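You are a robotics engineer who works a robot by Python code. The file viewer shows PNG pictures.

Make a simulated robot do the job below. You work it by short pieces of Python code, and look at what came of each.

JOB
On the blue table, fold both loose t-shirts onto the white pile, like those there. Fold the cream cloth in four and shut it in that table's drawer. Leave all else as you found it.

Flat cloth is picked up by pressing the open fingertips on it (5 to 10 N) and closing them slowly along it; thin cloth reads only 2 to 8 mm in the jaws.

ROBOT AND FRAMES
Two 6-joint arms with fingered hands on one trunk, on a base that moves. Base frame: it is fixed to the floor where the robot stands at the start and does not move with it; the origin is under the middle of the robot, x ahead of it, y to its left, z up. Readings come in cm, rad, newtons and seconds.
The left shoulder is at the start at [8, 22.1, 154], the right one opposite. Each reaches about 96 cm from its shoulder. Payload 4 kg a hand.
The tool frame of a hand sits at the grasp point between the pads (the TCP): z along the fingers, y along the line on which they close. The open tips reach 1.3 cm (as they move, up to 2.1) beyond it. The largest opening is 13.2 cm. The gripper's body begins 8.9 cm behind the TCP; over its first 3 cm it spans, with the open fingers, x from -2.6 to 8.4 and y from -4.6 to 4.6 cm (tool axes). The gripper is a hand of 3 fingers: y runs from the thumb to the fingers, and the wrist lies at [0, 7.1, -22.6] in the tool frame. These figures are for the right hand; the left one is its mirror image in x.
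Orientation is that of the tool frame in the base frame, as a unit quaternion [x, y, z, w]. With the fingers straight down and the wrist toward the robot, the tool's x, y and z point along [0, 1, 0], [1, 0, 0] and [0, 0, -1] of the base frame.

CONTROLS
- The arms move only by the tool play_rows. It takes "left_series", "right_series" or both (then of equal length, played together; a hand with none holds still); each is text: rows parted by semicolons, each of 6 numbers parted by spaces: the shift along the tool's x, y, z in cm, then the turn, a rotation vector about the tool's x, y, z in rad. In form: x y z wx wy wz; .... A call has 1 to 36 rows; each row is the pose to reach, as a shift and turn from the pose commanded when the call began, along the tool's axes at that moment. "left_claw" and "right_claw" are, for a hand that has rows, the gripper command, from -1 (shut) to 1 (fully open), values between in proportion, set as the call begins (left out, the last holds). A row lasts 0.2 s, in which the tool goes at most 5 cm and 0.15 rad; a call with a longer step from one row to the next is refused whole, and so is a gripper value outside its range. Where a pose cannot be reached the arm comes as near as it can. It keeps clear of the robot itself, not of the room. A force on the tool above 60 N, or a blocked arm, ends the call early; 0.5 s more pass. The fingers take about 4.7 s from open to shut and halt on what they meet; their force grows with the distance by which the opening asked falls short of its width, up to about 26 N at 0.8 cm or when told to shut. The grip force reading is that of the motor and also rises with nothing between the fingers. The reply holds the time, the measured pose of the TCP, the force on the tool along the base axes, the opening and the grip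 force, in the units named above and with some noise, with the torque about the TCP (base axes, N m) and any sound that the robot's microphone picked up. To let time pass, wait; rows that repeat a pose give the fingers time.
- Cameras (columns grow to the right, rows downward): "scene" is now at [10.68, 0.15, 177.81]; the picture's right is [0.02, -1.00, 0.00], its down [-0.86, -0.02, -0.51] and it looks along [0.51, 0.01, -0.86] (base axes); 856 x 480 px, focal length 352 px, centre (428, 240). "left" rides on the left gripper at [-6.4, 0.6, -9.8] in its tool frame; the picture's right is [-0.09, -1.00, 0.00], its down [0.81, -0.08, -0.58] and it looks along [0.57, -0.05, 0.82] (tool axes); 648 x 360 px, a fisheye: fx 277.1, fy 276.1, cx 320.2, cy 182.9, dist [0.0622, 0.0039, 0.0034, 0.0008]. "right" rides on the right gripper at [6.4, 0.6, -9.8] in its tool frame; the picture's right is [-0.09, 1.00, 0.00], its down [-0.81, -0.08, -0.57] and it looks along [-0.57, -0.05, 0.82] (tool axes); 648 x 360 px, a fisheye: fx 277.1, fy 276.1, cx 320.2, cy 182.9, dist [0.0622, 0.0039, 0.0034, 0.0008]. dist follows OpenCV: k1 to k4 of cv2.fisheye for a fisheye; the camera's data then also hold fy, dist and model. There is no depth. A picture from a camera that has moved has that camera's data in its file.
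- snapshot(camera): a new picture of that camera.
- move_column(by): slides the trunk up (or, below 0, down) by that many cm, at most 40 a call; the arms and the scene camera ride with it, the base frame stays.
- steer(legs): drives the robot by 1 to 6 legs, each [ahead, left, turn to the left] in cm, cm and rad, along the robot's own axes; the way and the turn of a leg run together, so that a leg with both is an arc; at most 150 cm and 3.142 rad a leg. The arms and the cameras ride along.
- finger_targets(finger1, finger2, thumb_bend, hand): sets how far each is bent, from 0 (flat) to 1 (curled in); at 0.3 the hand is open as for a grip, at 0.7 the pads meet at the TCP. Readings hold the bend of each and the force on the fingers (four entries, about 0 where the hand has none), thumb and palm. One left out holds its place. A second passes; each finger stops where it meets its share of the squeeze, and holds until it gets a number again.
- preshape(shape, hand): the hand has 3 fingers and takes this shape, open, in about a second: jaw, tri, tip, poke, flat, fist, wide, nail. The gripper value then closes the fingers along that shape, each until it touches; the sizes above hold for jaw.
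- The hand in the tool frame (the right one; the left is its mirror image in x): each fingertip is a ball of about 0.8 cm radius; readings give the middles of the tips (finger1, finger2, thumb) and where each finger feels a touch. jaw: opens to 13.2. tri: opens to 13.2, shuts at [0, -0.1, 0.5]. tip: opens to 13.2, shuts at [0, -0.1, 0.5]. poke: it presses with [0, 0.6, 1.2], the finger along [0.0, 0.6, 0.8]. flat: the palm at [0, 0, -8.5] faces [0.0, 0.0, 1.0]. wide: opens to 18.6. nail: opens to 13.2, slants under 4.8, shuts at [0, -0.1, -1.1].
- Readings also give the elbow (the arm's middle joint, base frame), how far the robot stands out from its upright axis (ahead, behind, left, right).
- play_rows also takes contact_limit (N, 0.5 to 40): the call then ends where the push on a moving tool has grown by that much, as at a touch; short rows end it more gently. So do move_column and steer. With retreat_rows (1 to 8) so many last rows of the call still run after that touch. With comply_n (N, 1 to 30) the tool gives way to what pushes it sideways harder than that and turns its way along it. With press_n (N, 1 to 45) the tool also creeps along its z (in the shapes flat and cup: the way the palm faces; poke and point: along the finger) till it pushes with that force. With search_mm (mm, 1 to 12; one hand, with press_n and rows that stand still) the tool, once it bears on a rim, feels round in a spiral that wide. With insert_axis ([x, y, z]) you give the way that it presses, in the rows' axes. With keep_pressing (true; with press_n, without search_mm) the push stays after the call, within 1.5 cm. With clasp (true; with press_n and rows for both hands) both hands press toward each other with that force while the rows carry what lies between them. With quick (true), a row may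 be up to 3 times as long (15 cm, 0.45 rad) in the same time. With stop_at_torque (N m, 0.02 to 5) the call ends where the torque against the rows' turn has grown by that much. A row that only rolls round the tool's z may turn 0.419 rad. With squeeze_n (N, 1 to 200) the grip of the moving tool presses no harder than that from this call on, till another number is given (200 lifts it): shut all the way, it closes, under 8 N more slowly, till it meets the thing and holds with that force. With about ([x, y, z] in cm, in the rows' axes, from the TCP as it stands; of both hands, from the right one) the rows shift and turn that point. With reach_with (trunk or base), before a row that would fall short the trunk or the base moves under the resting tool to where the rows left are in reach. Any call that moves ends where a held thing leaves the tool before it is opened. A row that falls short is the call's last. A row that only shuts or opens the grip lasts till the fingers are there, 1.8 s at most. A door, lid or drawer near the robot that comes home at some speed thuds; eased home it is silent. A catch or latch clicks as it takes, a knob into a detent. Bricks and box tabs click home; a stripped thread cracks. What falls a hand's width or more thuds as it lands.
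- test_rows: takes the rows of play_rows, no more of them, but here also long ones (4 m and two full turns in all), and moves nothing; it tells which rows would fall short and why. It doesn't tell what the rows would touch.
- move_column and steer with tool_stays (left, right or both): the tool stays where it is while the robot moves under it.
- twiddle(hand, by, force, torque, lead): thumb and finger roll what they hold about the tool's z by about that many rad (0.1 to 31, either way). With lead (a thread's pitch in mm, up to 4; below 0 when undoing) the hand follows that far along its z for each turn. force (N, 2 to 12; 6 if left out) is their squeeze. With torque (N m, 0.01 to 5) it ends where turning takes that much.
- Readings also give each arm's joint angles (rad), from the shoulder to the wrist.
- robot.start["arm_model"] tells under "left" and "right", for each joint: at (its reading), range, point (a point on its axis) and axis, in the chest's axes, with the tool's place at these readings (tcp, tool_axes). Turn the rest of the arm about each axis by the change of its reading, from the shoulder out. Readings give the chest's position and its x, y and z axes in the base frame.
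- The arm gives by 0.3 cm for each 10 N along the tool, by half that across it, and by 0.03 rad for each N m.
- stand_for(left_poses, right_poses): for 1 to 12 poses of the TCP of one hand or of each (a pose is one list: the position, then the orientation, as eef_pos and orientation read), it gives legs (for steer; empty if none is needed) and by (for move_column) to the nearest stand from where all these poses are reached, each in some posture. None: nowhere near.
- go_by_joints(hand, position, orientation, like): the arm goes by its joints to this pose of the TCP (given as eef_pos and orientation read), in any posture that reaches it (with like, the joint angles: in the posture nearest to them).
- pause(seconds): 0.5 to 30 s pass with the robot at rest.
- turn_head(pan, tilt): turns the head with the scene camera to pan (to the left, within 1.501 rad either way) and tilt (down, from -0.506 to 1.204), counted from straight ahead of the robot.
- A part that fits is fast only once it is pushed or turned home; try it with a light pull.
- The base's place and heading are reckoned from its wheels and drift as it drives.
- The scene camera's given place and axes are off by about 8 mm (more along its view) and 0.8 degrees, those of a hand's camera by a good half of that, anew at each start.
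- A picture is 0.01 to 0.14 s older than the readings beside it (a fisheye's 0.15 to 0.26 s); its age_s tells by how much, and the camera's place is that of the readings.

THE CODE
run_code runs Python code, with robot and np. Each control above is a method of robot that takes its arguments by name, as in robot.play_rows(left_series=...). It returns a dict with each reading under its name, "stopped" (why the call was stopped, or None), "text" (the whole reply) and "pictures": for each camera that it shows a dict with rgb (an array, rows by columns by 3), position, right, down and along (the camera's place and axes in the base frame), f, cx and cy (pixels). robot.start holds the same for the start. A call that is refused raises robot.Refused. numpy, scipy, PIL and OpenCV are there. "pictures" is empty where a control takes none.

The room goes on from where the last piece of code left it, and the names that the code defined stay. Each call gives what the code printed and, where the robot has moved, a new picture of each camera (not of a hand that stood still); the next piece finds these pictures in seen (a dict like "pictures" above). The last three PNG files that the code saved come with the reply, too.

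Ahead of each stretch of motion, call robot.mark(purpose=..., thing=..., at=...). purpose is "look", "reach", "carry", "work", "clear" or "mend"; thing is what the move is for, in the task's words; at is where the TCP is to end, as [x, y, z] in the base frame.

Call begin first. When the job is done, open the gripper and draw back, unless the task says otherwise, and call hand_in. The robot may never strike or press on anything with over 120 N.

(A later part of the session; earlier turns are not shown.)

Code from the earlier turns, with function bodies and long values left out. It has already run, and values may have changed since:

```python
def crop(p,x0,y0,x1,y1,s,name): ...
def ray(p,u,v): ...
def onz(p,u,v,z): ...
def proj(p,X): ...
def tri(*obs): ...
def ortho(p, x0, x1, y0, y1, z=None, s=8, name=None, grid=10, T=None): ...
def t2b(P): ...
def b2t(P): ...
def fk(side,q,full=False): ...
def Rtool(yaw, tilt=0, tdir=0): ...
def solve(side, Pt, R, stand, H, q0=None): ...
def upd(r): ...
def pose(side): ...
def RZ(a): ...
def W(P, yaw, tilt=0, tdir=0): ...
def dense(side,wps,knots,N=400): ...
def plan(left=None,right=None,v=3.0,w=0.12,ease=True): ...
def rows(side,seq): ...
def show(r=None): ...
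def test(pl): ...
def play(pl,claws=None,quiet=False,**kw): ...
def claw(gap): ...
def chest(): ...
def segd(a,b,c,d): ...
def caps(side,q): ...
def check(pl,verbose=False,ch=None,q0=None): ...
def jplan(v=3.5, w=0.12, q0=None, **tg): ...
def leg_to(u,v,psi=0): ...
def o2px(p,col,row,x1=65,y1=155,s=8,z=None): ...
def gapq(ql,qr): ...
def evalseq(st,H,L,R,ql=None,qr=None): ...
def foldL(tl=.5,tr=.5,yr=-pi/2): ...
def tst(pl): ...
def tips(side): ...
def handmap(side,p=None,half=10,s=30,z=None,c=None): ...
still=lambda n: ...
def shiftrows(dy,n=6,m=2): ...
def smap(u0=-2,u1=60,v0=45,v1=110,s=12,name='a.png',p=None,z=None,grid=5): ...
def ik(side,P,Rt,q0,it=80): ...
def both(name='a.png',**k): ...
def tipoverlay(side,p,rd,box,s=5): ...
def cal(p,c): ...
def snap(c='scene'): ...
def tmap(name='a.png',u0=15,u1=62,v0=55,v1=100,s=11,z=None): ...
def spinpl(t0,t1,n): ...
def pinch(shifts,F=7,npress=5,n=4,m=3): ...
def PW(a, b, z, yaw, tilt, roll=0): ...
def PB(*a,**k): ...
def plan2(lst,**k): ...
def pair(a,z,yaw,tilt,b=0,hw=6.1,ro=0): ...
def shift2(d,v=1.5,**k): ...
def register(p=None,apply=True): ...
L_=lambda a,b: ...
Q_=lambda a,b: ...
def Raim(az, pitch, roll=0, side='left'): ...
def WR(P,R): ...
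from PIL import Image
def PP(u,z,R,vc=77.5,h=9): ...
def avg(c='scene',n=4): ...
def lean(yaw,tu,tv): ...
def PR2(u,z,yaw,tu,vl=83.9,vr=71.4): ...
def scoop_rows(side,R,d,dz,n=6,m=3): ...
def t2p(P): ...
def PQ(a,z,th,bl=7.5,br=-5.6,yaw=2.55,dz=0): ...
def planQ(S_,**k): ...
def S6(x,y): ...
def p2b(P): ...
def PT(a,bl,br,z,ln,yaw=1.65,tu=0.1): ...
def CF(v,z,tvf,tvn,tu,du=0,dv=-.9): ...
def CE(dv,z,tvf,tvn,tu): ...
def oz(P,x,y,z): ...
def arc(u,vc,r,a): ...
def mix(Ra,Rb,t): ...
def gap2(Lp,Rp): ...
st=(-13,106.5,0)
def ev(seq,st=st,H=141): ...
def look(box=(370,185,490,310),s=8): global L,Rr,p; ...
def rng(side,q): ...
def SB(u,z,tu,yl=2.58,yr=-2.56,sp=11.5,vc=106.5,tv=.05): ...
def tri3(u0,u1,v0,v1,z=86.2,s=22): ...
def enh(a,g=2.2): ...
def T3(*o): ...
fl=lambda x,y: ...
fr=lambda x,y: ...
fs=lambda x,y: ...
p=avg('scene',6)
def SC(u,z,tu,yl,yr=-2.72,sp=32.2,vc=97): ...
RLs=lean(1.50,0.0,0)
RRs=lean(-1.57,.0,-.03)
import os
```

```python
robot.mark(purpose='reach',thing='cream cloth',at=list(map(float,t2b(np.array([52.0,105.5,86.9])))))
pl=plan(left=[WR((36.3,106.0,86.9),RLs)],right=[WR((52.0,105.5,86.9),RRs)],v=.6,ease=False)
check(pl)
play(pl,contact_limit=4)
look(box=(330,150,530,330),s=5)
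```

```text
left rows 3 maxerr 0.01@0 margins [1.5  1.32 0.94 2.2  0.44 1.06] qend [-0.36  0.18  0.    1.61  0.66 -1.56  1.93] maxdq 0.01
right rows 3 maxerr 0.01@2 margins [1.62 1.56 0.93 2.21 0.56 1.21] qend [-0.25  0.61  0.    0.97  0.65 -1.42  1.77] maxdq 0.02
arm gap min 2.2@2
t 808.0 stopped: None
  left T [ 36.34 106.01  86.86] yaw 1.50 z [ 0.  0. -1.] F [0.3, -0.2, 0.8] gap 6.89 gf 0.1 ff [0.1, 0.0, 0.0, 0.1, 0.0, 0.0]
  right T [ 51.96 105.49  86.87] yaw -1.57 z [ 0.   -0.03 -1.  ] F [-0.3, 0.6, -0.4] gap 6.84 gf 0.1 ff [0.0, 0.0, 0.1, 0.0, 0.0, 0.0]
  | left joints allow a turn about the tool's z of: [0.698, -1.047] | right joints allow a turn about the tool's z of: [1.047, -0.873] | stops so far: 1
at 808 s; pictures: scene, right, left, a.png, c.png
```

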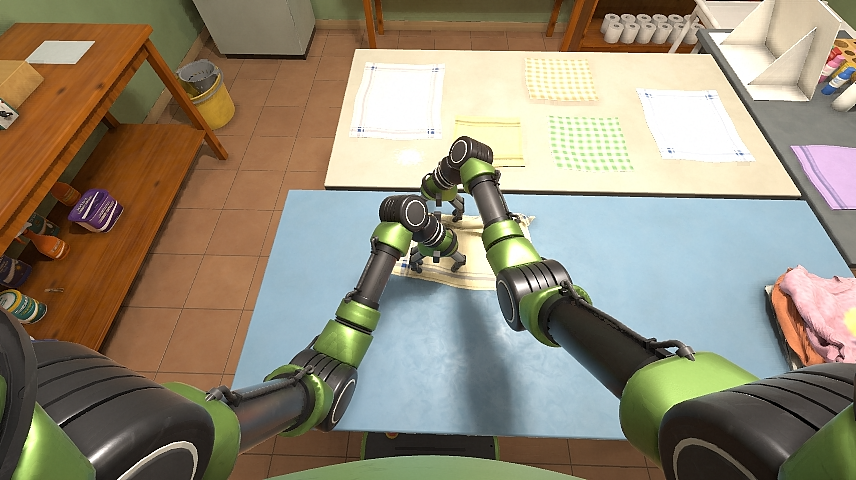

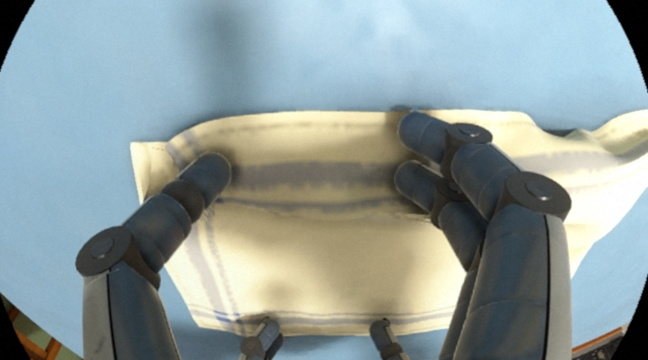

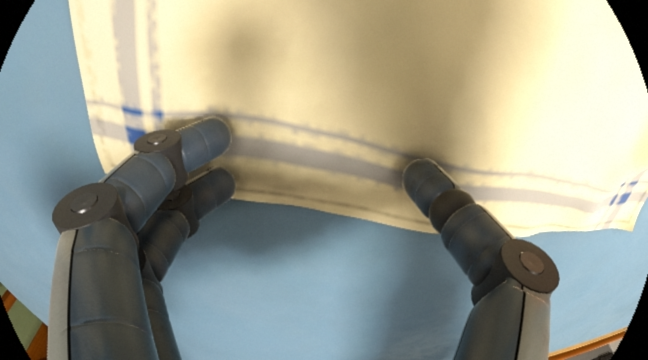

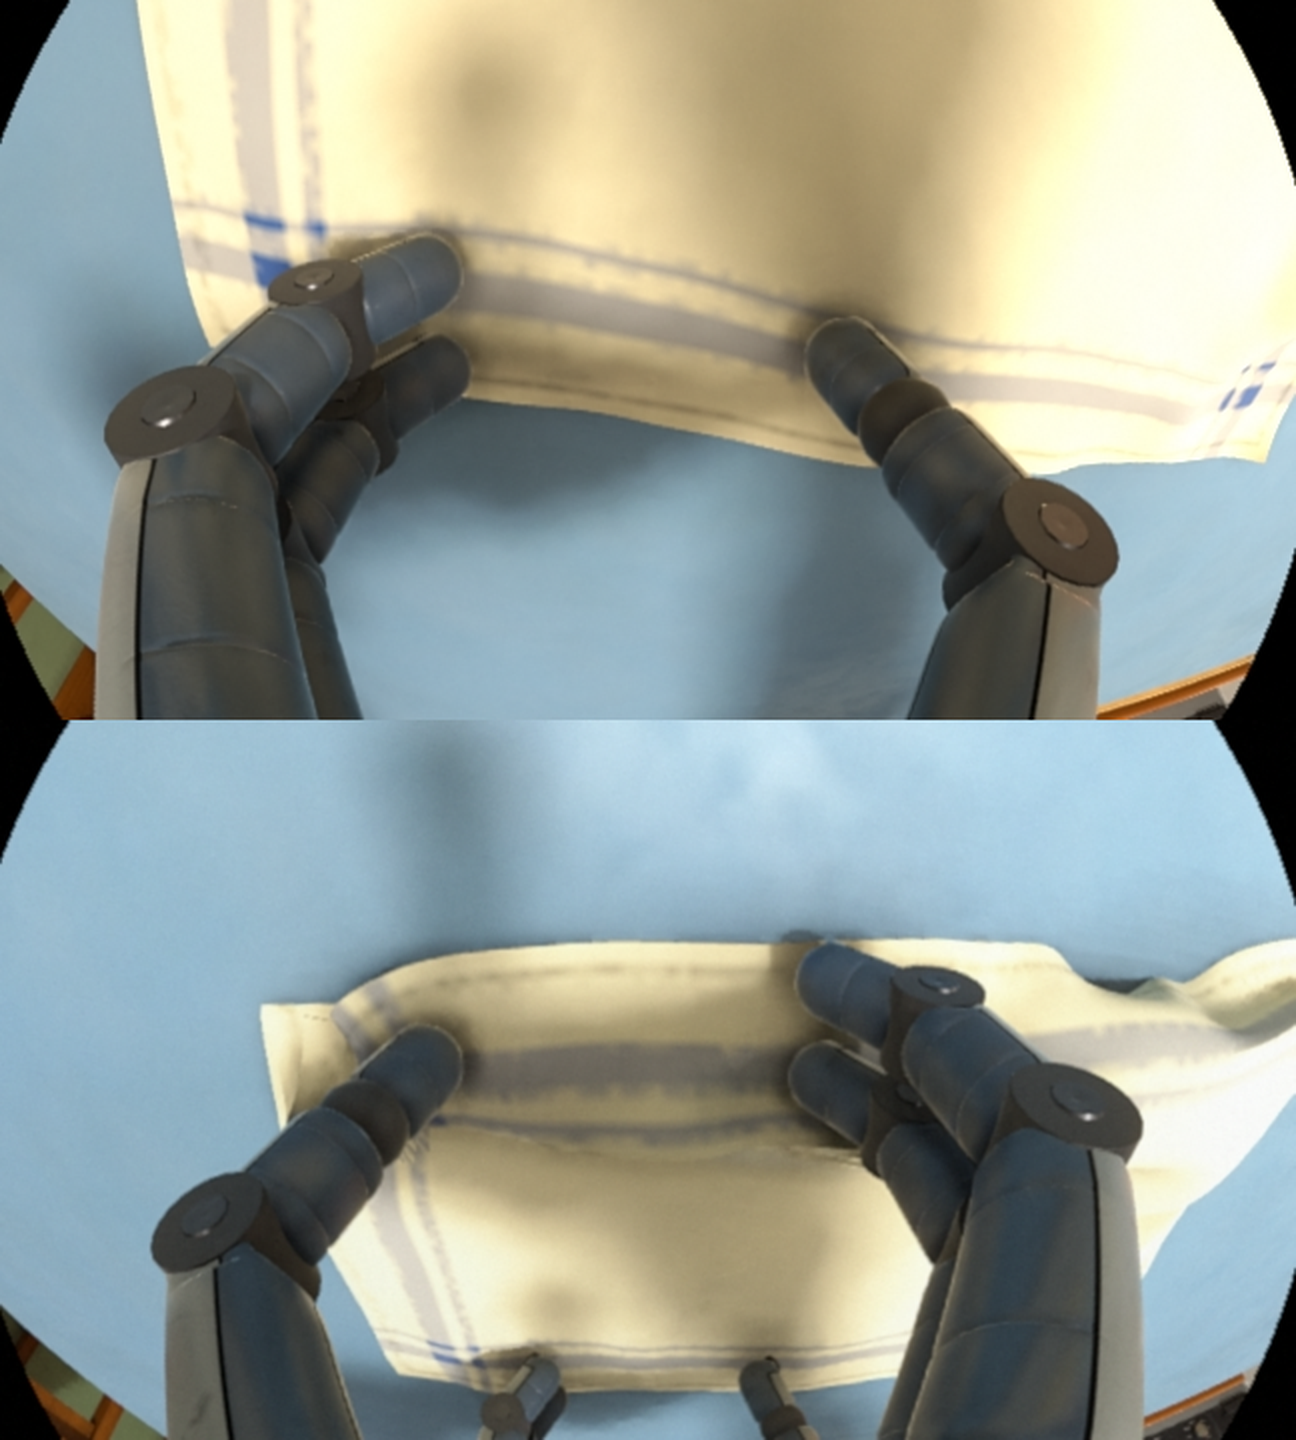

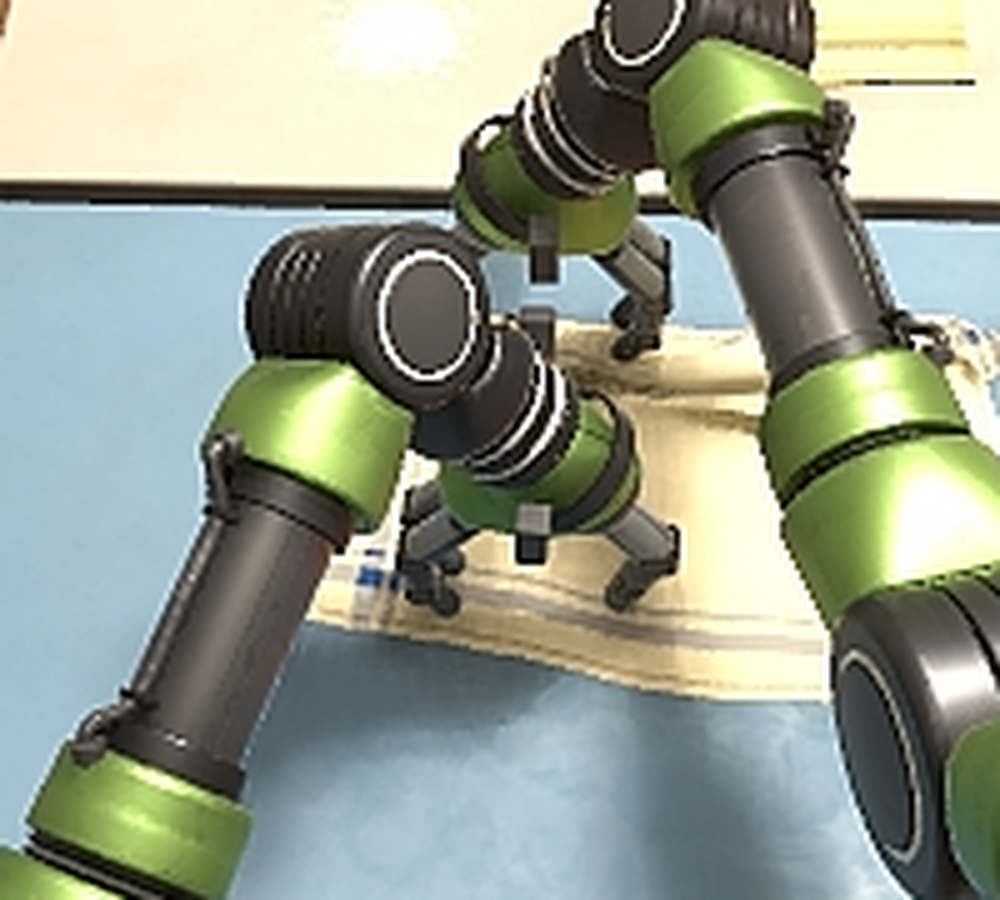

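```python
robot.mark(purpose='mend',thing='cream cloth',at=list(map(float,t2b(np.array([32.3,106,86.6])))))
r=upd(robot.play_rows(right_series=still(3),press_n=3,keep_pressing=True));show(r)
r=upd(robot.play_rows(left_series=still(3),press_n=6));show(r)
z=b2t(pose('left')[0])[2]
pl=plan(left=[WR((32.3,106.0,z),RLs)],v=.6,ease=False)
play(pl,press_n=6)
look(box=(330,150,530,330),s=5)
```

```text
t 809.2 stopped: None
  left T [ 36.3 106.   86.9] yaw 1.50 z [ 0.  0. -1.] F [0.4, -0.3, 0.6] gap 6.89 gf 0.1 ff [0.0, 0.0, 0.1, 0.0, 0.1, 0.0]
  right T [ 51.97 105.51  86.66] yaw -1.57 z [ 0.   -0.03 -1.  ] F [0.2, 0.1, 5.0] gap 6.91 gf 0.0 ff [0.0, 0.1, 0.0, 0.0, 0.0, 0.0]
  | left_mean force: [0.38, -0.12, 0.71] | right_mean force: [0.1, 0.26, 1.8] | right_still pressing with: 3 | right joints allow a turn about the tool's z of: [1.047, -0.698] | stops so far: 1
t 810.4 stopped: None
  left T [ 36.32 105.97  86.46] yaw 1.50 z [ 0.    0.01 -1.  ] F [-0.7, -0.1, 3.8] gap 6.91 gf 0.0 ff [0.0, 0.0, 0.0, 0.1, 0.0, 0.0]
  right T [ 51.98 105.49  86.67] yaw -1.57 z [ 0.   -0.03 -1.  ] F [0.7, 0.5, 2.8] gap 7.0 gf 0.0 ff [0.0, 0.0, 0.0, 0.0, 0.0, 0.0]
  | left_mean force: [0.1, -0.08, 1.86] | right_mean force: [0.3, 0.21, 3.54] | right_still pressing with: 3 | left joints allow a turn about the tool's z of: [0.698, -1.047] | stops so far: 1
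t 812.4 stopped: None
  left T [ 32.4  106.02  86.52] yaw 1.50 z [ 0.01 -0.   -1.  ] F [2.0, 0.6, 6.5] gap 7.0 gf 0.2 ff [0.1, 0.1, 0.0, 0.0, 0.1, 0.0]
  right T [ 51.95 105.53  86.58] yaw -1.57 z [ 0.   -0.03 -1.  ] F [-0.1, 1.2, 2.1] gap 6.95 gf 0.1 ff [0.0, 0.1, 0.1, 0.1, 0.0, 0.0]
  | right_still pressing with: 3 | left joints allow a turn about the tool's z of: [0.698, -0.873] | stops so far: 1
at 813 s; pictures: scene, left, a.png, c.png
```

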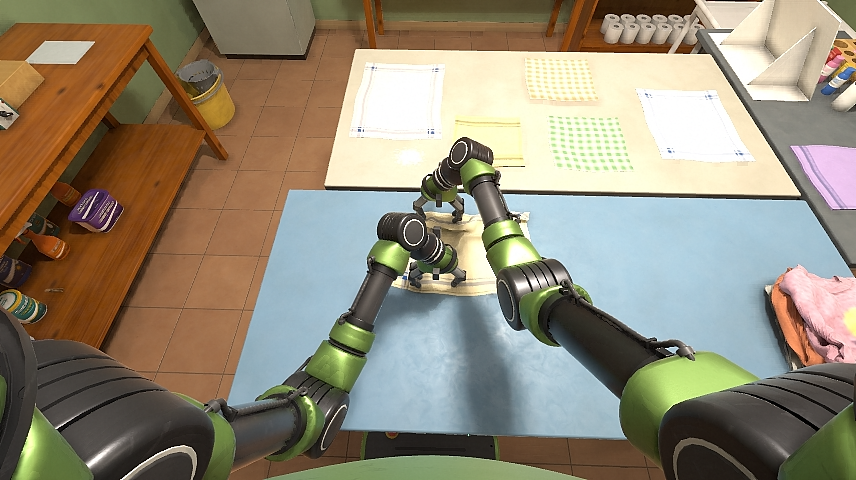

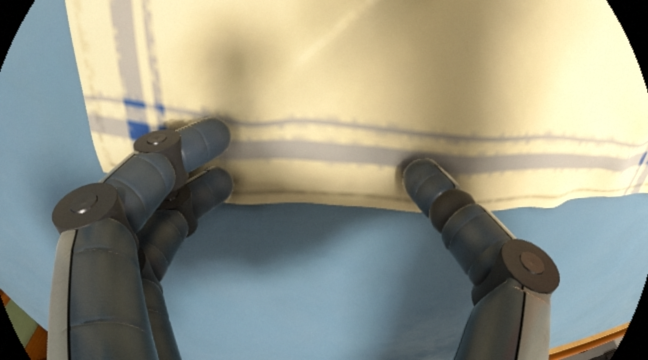

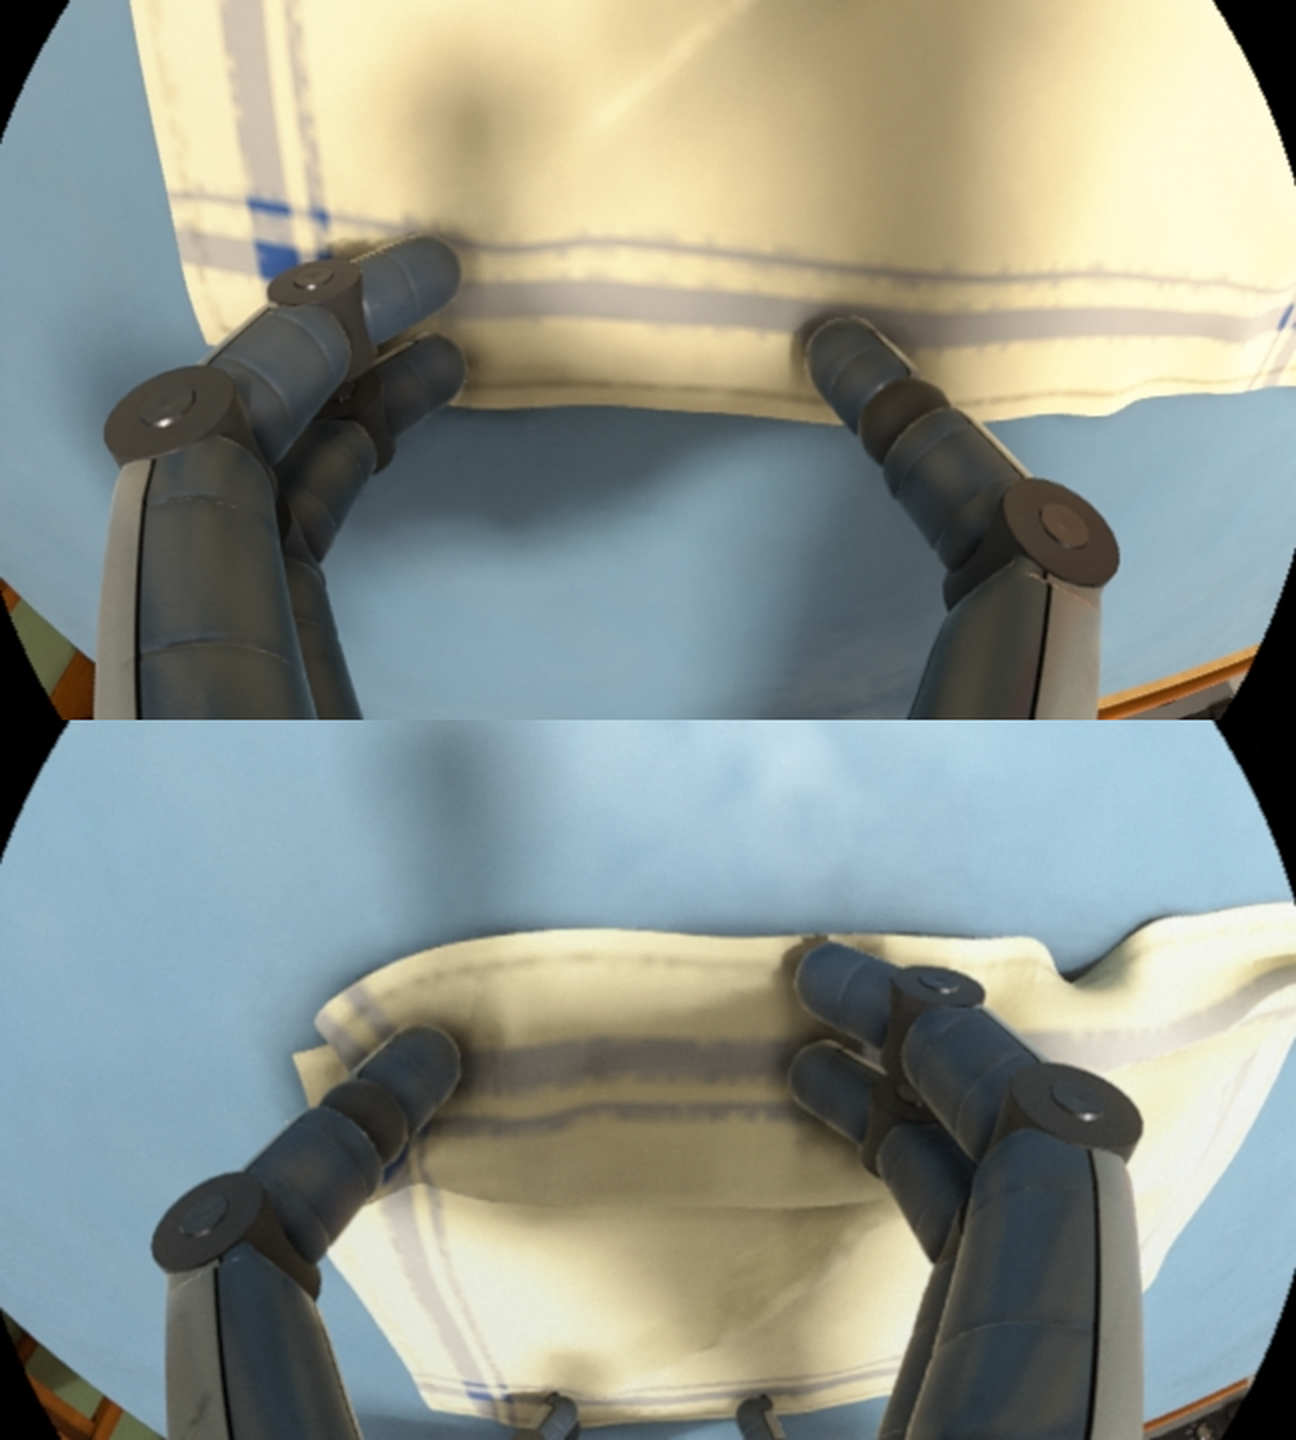

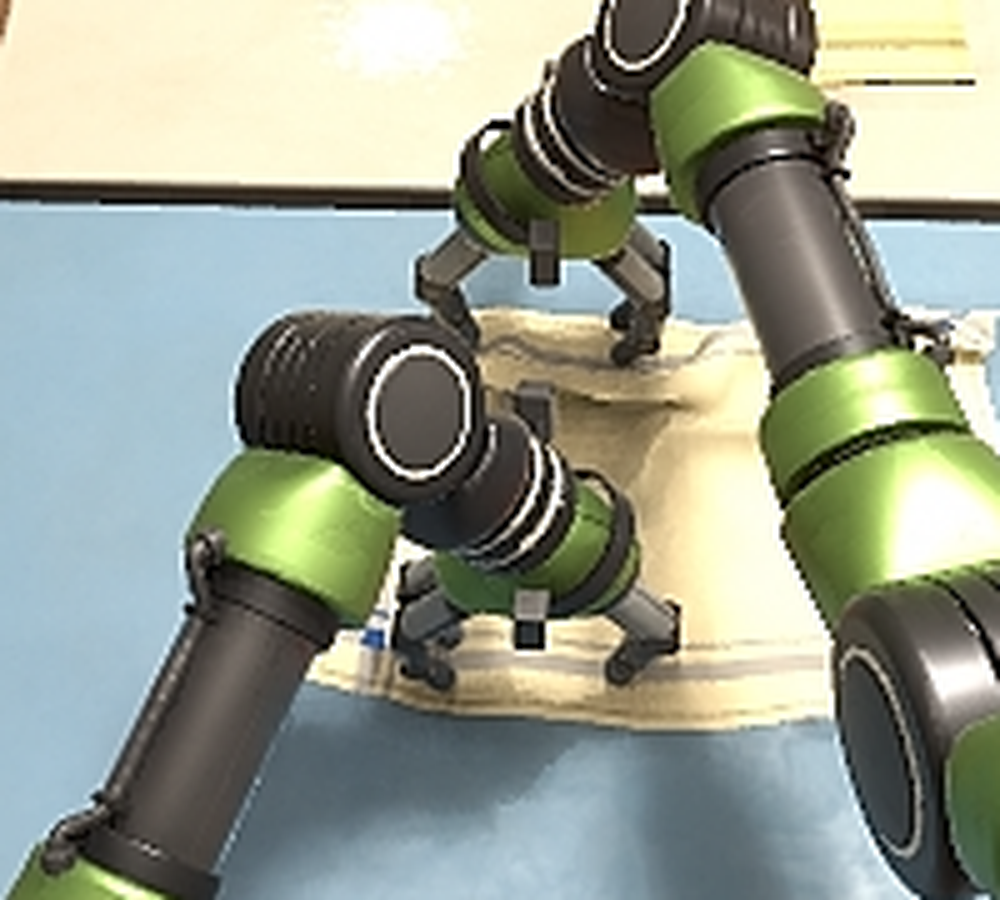

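```python
robot.mark(purpose='mend',thing='cream cloth',at=list(map(float,t2b(np.array([28.3,106,86.5])))))
z=b2t(pose('left')[0])[2]
pl=plan(left=[WR((28.3,106.2,z),lean(1.50,0,.02))],v=.6,ease=False)
play(pl,press_n=7)
look(box=(330,150,560,330),s=5); tri3(22,62,76,124,z=85.6,s=12)
```

```text
t 814.7 stopped: None
  left T [ 28.32 106.19  86.48] yaw 1.50 z [-0.01  0.01 -1.  ] F [2.3, 0.0, 5.3] gap 6.97 gf 0.1 ff [0.0, 0.0, 0.0, 0.0, 0.0, 0.0]
  right T [ 51.96 105.53  86.53] yaw -1.57 z [ 0.   -0.03 -1.  ] F [0.4, 0.8, 3.0] gap 6.84 gf 0.0 ff [0.1, 0.1, 0.0, 0.1, 0.1, 0.0]
  | right_still pressing with: 3 | left joints allow a turn about the tool's z of: [0.698, -0.873] | stops so far: 1
at 815 s; pictures: scene, left, a.png, c.png, b.png
```

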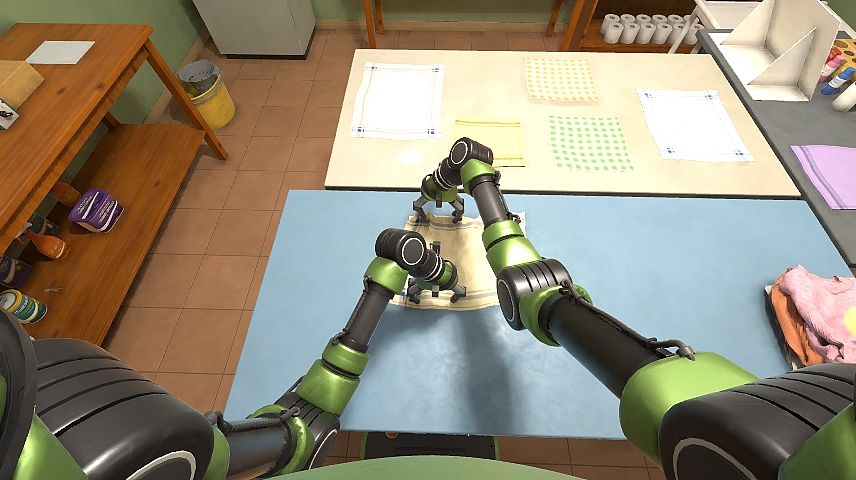

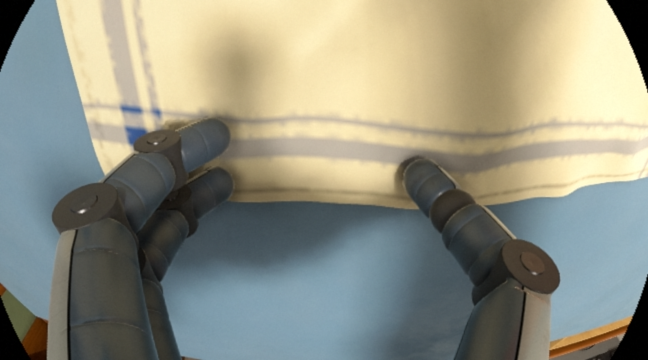

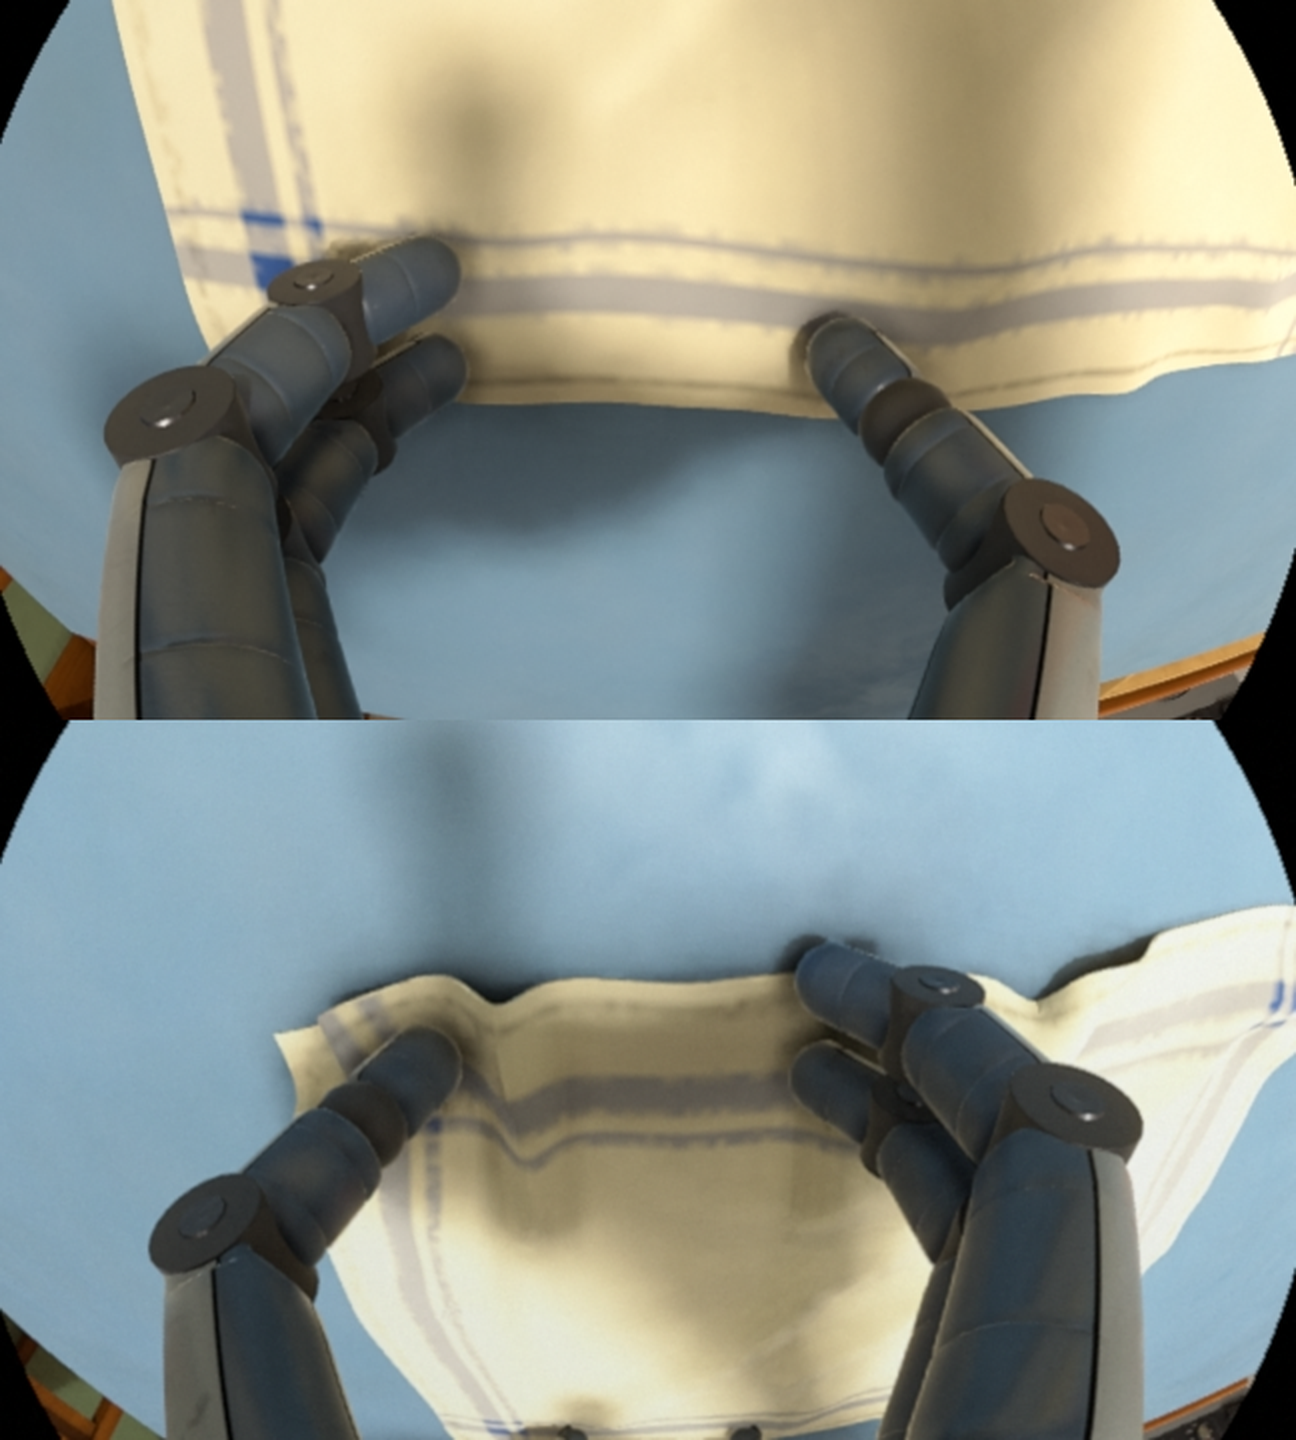

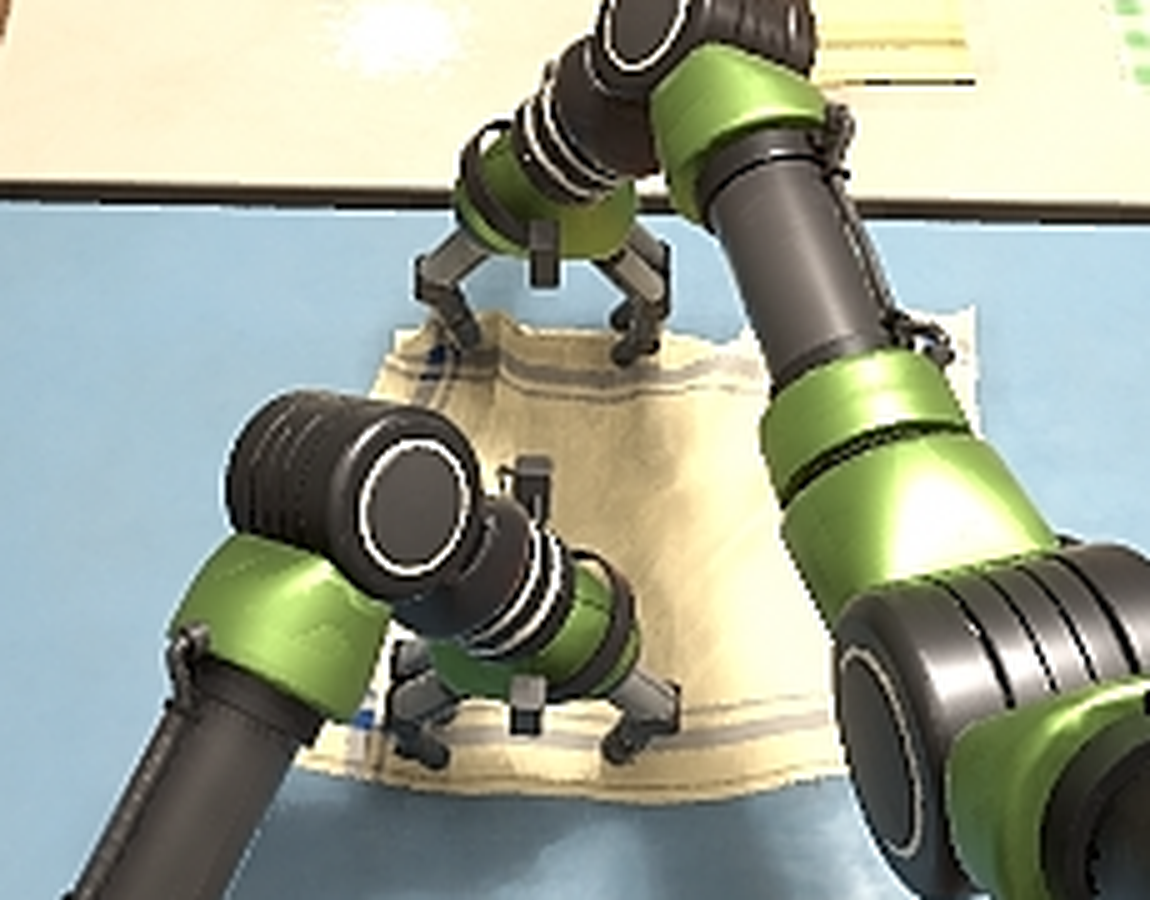

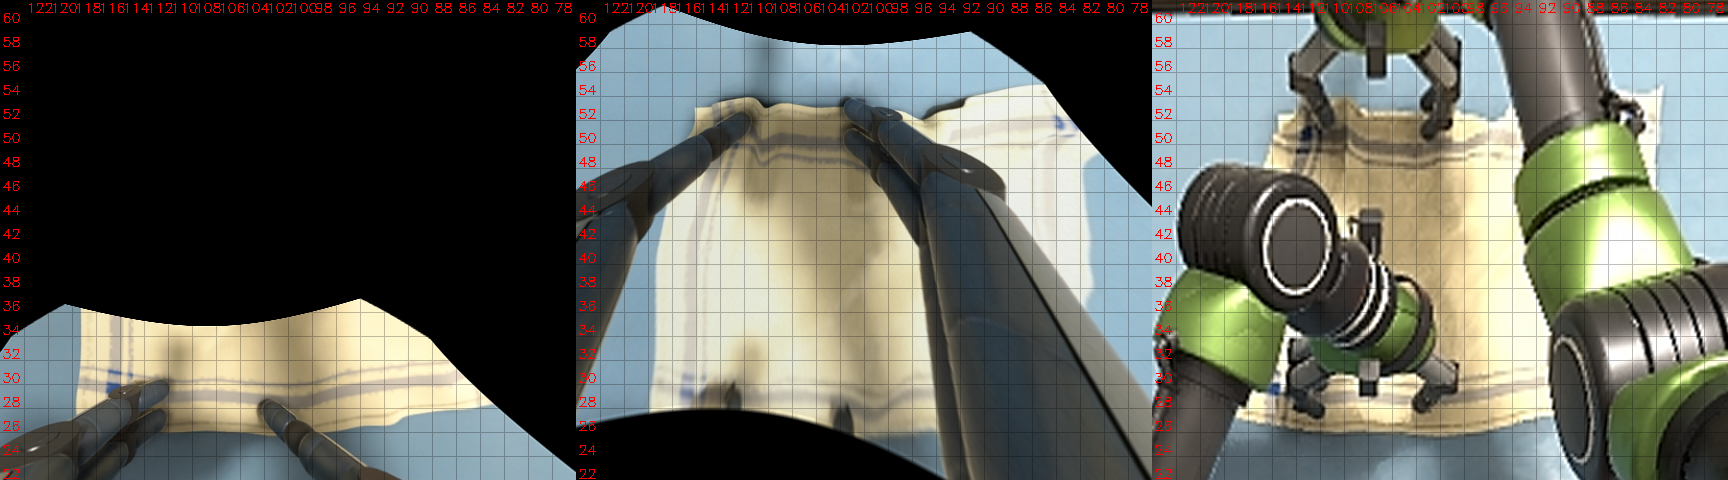

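```python
robot.mark(purpose='mend',thing='cream cloth',at=list(map(float,t2b(np.array([52,107,86.5])))))
r=upd(robot.play_rows(right_series=shiftrows(-1.5,5,1),right_claw=float(claw(10)),press_n=4));show(r)
look(box=(330,150,560,330),s=5)
```

```text
t 816.7 stopped: None
  left T [ 28.26 106.21  86.46] yaw 1.50 z [-0.    0.01 -1.  ] F [2.1, -0.3, 5.6] gap 6.91 gf 0.0 ff [0.0, 0.0, 0.0, 0.1, 0.0, 0.0]
  right T [ 51.95 107.14  86.5 ] yaw -1.57 z [ 0.   -0.02 -1.  ] F [0.1, 1.8, 4.0] gap 6.18 gf 0.9 ff [0.0, 0.1, 0.0, 0.0, 4.3, 0.0]
  | right_touch: [-, -, [-0.07, -4.68, 1.4]] | right joints allow a turn about the tool's z of: [1.047, -0.698] | stops so far: 1
at 817 s; pictures: scene, right, a.png, c.png
```

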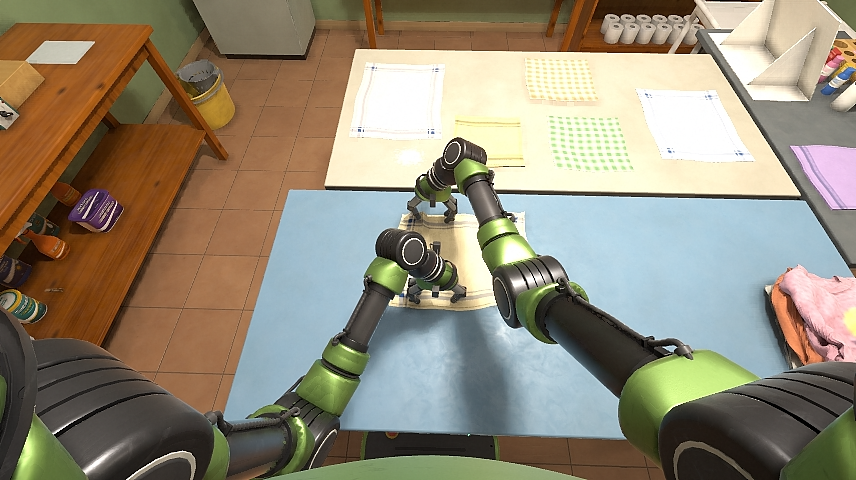

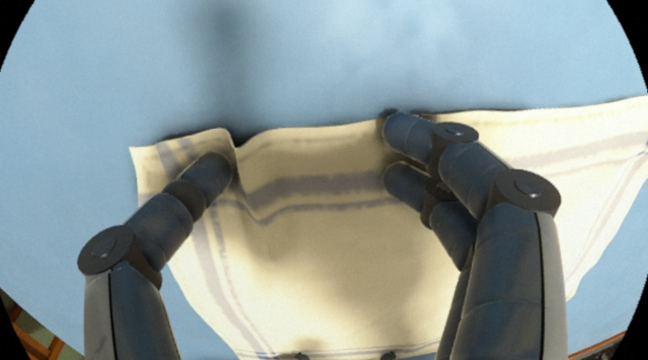

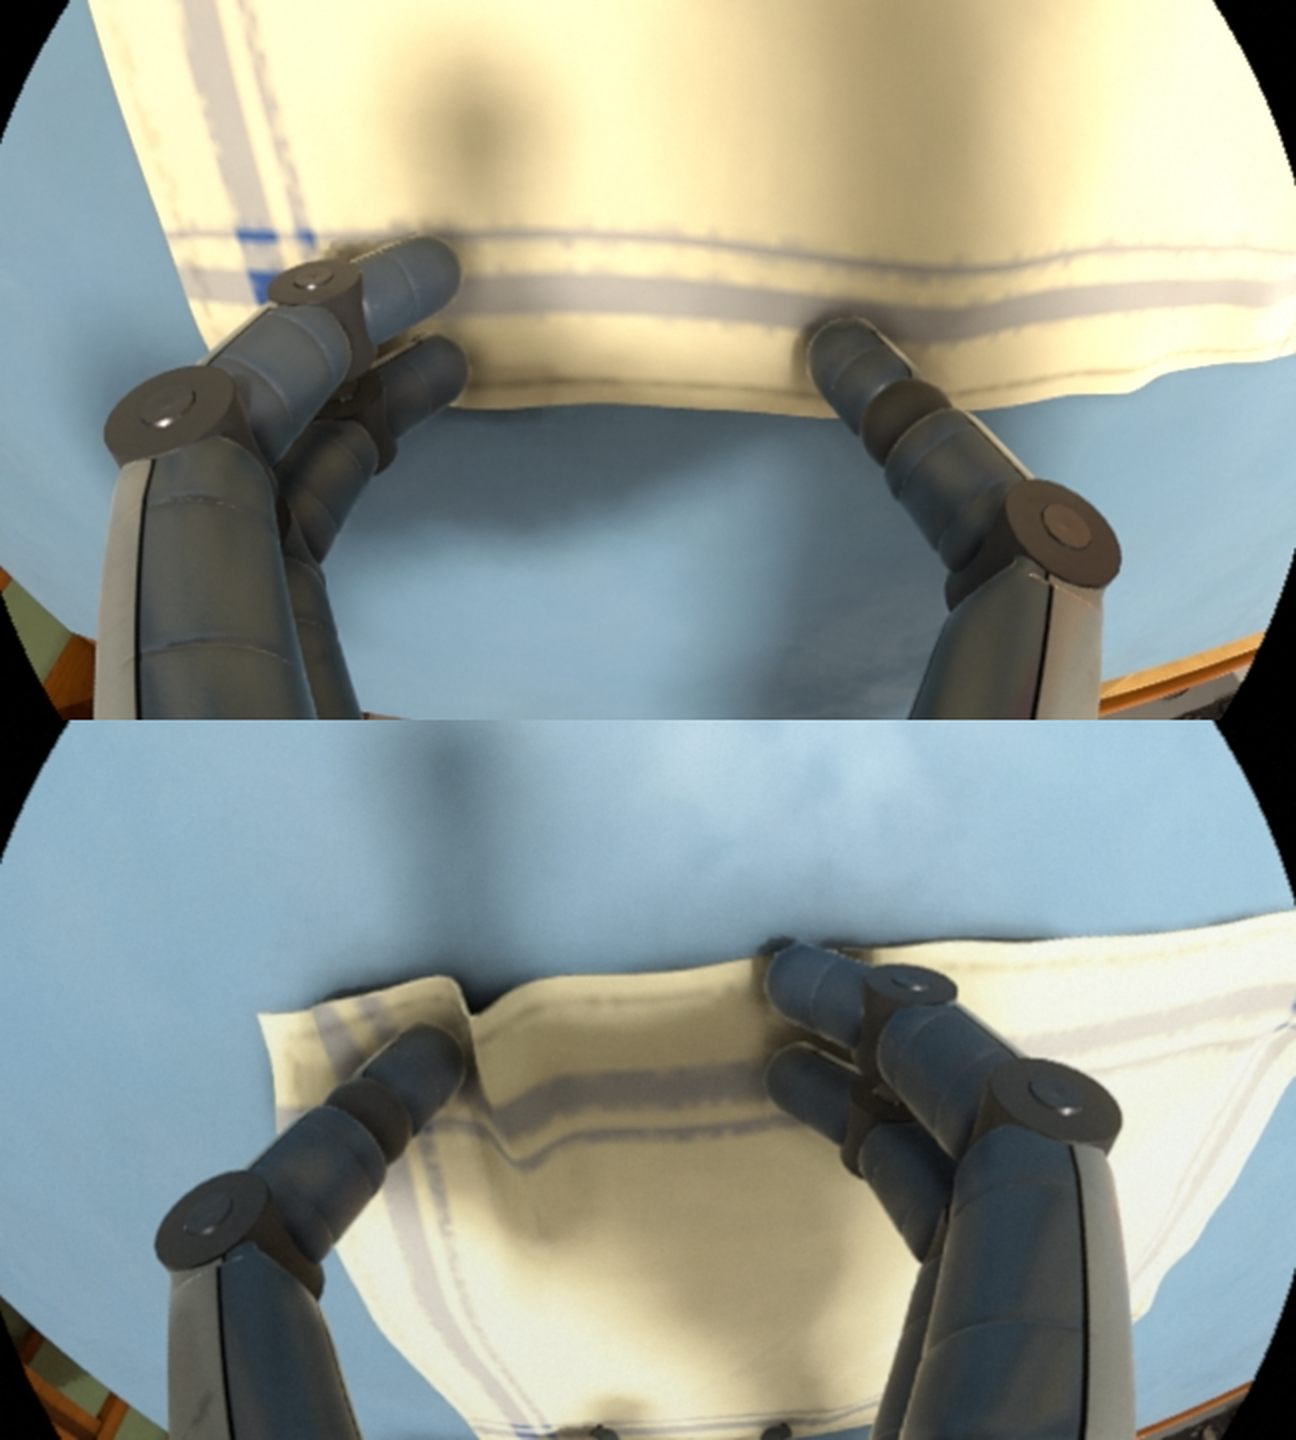

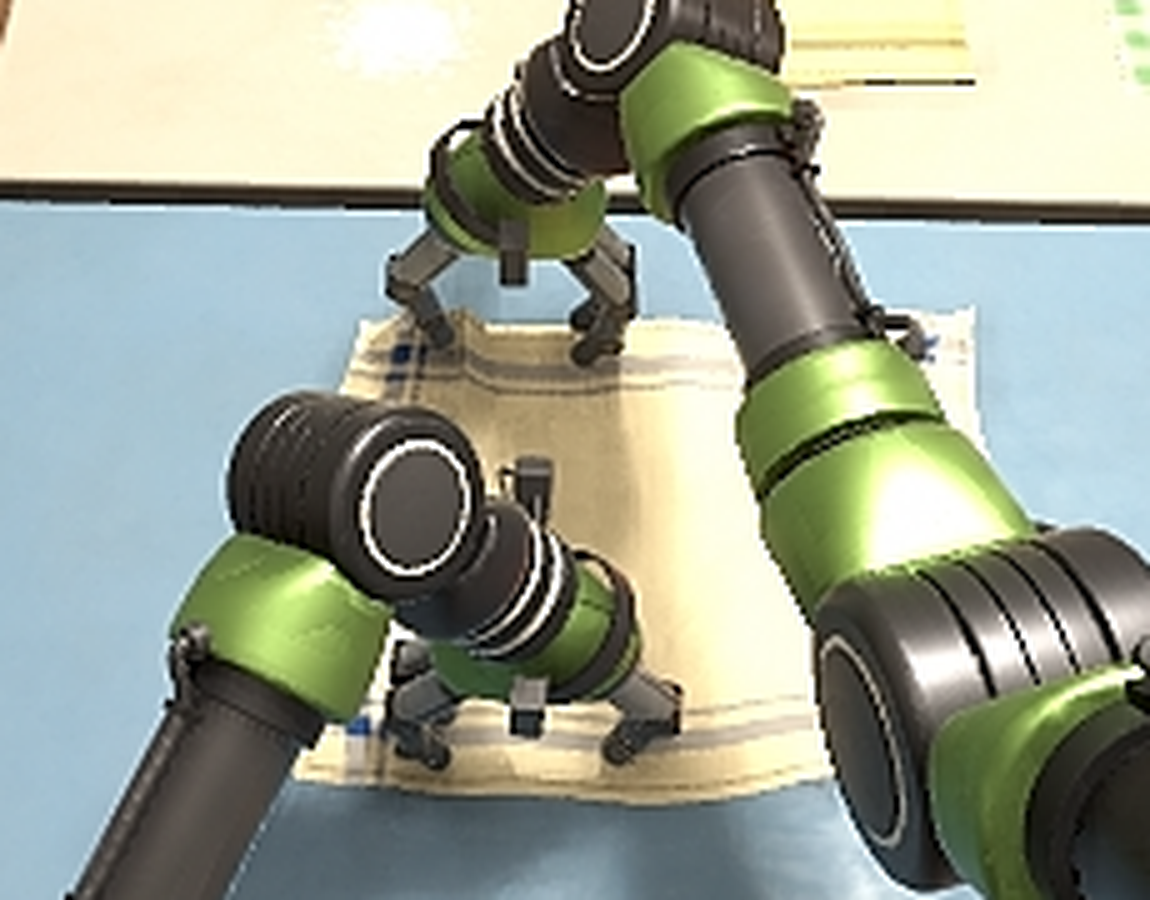

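```python
def pair(c,z,th,sp,far='left',lay=0,tl=0,ta=(0,0),dz=0):
    # line through c at angle th (table frame); far hand at +sp/2 along it. lay: tilt toward the line's left normal; ta: tilts along line (near, far)
    a=np.array([np.cos(th),np.sin(th)]);n=np.array([-a[1],a[0]]);out={}
    for s,yaw in(('left',th+np.pi/2),('right',th-np.pi/2)):
        f=(s==far);P=np.array(c,float)+(sp/2 if f else -sp/2)*a;t=tl*n+(ta[1] if f else ta[0])*a
        out[s]=(np.r_[P,z],lean(yaw,t[0],t[1]))
    return out['left'],out['right']
def ev(S_,st,H):
    ql=qr=None;o=[]
    for l,r in S_:
        ql,el=solve('left',l[0],l[1],st,H,ql);qr,er=solve('right',r[0],r[1],st,H,qr)
        o.append((gapq(ql,qr)[0],round(el,1),round(er,1),round(float(min(rng('left',ql).min(),rng('right',qr).min())),2)))
    return [tuple(map(float,x)) for x in o]
H=b2t(chest()[0])[2];print(H,st)
for bv in (106.5,99):
  s_=(-13,bv,0)
  print('base v',bv)
  print(' F1 pinch Lfar',ev([pair((40,99),86.5,0,22.5),pair((40,99),105,0,22)],s_,H))
  for th in(.6,.8,1.0):
    n=np.array([-np.sin(th),np.cos(th)])
    for c in((42,bv-8),):
      print(' lay near-left',th,c,ev([pair(c,105,th,22),pair(c+10*n,98,th,22,tl=-.17),pair(c+21*n,87.6,th,22,tl=-.33)],s_,H))
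    for c in((28,bv+6),):
      print(' lay far-right',th,c,ev([pair(c,105,th,22),pair(c-10*n,98,th,22,tl=.17),pair(c-21*n,87.6,th,22,tl=.33)],s_,H))
s_=(-13,106.5,0)
for th in(-.55,-.75,-.95):
  for c in((25,106.5),(35,100),(35,106.5),(35,113),(45,106.5)):
    print('F2',th,c,ev([pair(c,86.5,th,14.8,far='right'),pair(c,102,th,14.5,far='right')],s_,H))
```

```text
141.97 (-13, 106.5, 0)
base v 106.5
 F1 pinch Lfar [(9.0, 0.0, 0.0, 0.38), (6.1, 0.0, 1.3, 0.0)]
 lay near-left 0.6 (42, 98.5) [(5.2, 0.0, 14.3, 0.0), (6.2, 0.0, 6.0, 0.0), (8.5, 0.0, 0.0, 0.21)]
 lay far-right 0.6 (28, 112.5) [(6.2, 0.0, 6.6, 0.0), (5.7, 0.0, 7.7, 0.0), (6.2, 0.0, 8.8, 0.0)]
 lay near-left 0.8 (42, 98.5) [(4.4, 0.0, 18.8, 0.0), (5.7, 0.0, 10.8, 0.0), (8.5, 0.0, 0.0, 0.12)]
 lay far-right 0.8 (28, 112.5) [(5.1, 0.0, 11.3, 0.0), (5.5, 0.0, 12.2, 0.0), (6.6, 0.0, 10.7, 0.0)]
 lay near-left 1.0 (42, 98.5) [(6.4, 0.0, 23.2, 0.0), (7.5, 0.0, 16.3, 0.0), (8.5, 0.0, 0.0, 0.02)]
 lay far-right 1.0 (28, 112.5) [(4.9, 0.0, 16.1, 0.0), (6.7, 0.0, 16.2, 0.0), (7.2, 0.0, 10.9, 0.0)]
base v 99
 F1 pinch Lfar [(6.9, 0.0, 0.0, 0.5), (3.8, 0.0, 0.0, 0.06)]
 lay near-left 0.6 (42, 91) [(5.2, 0.0, 14.3, 0.0), (6.2, 0.0, 6.0, 0.0), (8.5, 0.0, 0.0, 0.21)]
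 lay far-right 0.6 (28, 105) [(6.2, 0.0, 6.6, 0.0), (5.7, 0.0, 7.7, 0.0), (6.2, 0.0, 8.8, 0.0)]
 lay near-left 0.8 (42, 91) [(4.4, 0.0, 18.8, 0.0), (5.7, 0.0, 10.8, 0.0), (8.5, 0.0, 0.0, 0.12)]
 lay far-right 0.8 (28, 105) [(5.1, 0.0, 11.3, 0.0), (5.5, 0.0, 12.2, 0.0), (6.6, 0.0, 10.7, 0.0)]
 lay near-left 1.0 (42, 91) [(6.4, 0.0, 23.2, 0.0), (7.5, 0.0, 16.3, 0.0), (8.5, 0.0, 0.0, 0.02)]
 lay far-right 1.0 (28, 105) [(4.9, 0.0, 16.1, 0.0), (6.7, 0.0, 16.2, 0.0), (7.2, 0.0, 10.9, 0.0)]
F2 -0.55 (25, 106.5) [(1.3, 0.0, 0.0, 0.16), (-1.0, 5.7, 0.0, 0.0)]
F2 -0.55 (35, 100) [(1.3, 0.0, 0.0, 0.21), (-0.2, 3.2, 0.0, 0.0)]
F2 -0.55 (35, 106.5) [(1.3, 0.0, 0.0, 0.1), (-1.2, 6.5, 0.0, 0.0)]
F2 -0.55 (35, 113) [(1.3, 0.1, 0.0, 0.0), (-1.3, 10.1, 0.0, 0.0)]
F2 -0.55 (45, 106.5) [(1.3, 0.0, 0.0, 0.12), (-0.9, 5.4, 0.0, 0.0)]
F2 -0.75 (25, 106.5) [(1.3, 0.0, 0.0, 0.01), (-1.4, 10.4, 0.0, 0.0)]
F2 -0.75 (35, 100) [(1.3, 0.0, 0.0, 0.07), (-1.3, 7.2, 0.0, 0.0)]
F2 -0.75 (35, 106.5) [(1.0, 0.9, 0.0, 0.0), (-1.0, 10.8, 0.0, 0.0)]
F2 -0.75 (35, 113) [(0.1, 4.1, 0.0, 0.0), (-0.8, 14.7, 0.0, 0.0)]
F2 -0.75 (45, 106.5) [(1.3, 0.0, 0.0, 0.01), (-0.9, 9.3, 0.0, 0.0)]
F2 -0.95 (25, 106.5) [(0.1, 4.0, 0.0, 0.0), (-1.3, 15.2, 0.0, 0.0)]
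F2 -0.95 (35, 100) [(0.7, 1.6, 0.0, 0.0), (-0.6, 11.4, 0.0, 0.0)]
F2 -0.95 (35, 106.5) [(0.0, 4.7, 0.0, 0.0), (-0.4, 15.2, 0.0, 0.0)]
F2 -0.95 (35, 113) [(0.2, 7.8, 0.0, 0.0), (-0.3, 19.2, 0.0, 0.0)]
F2 -0.95 (45, 106.5) [(0.5, 2.7, 0.0, 0.0), (0.9, 13.1, 0.0, 0.0)]
at 817 s; pictures: none, as the robot has not moved
```

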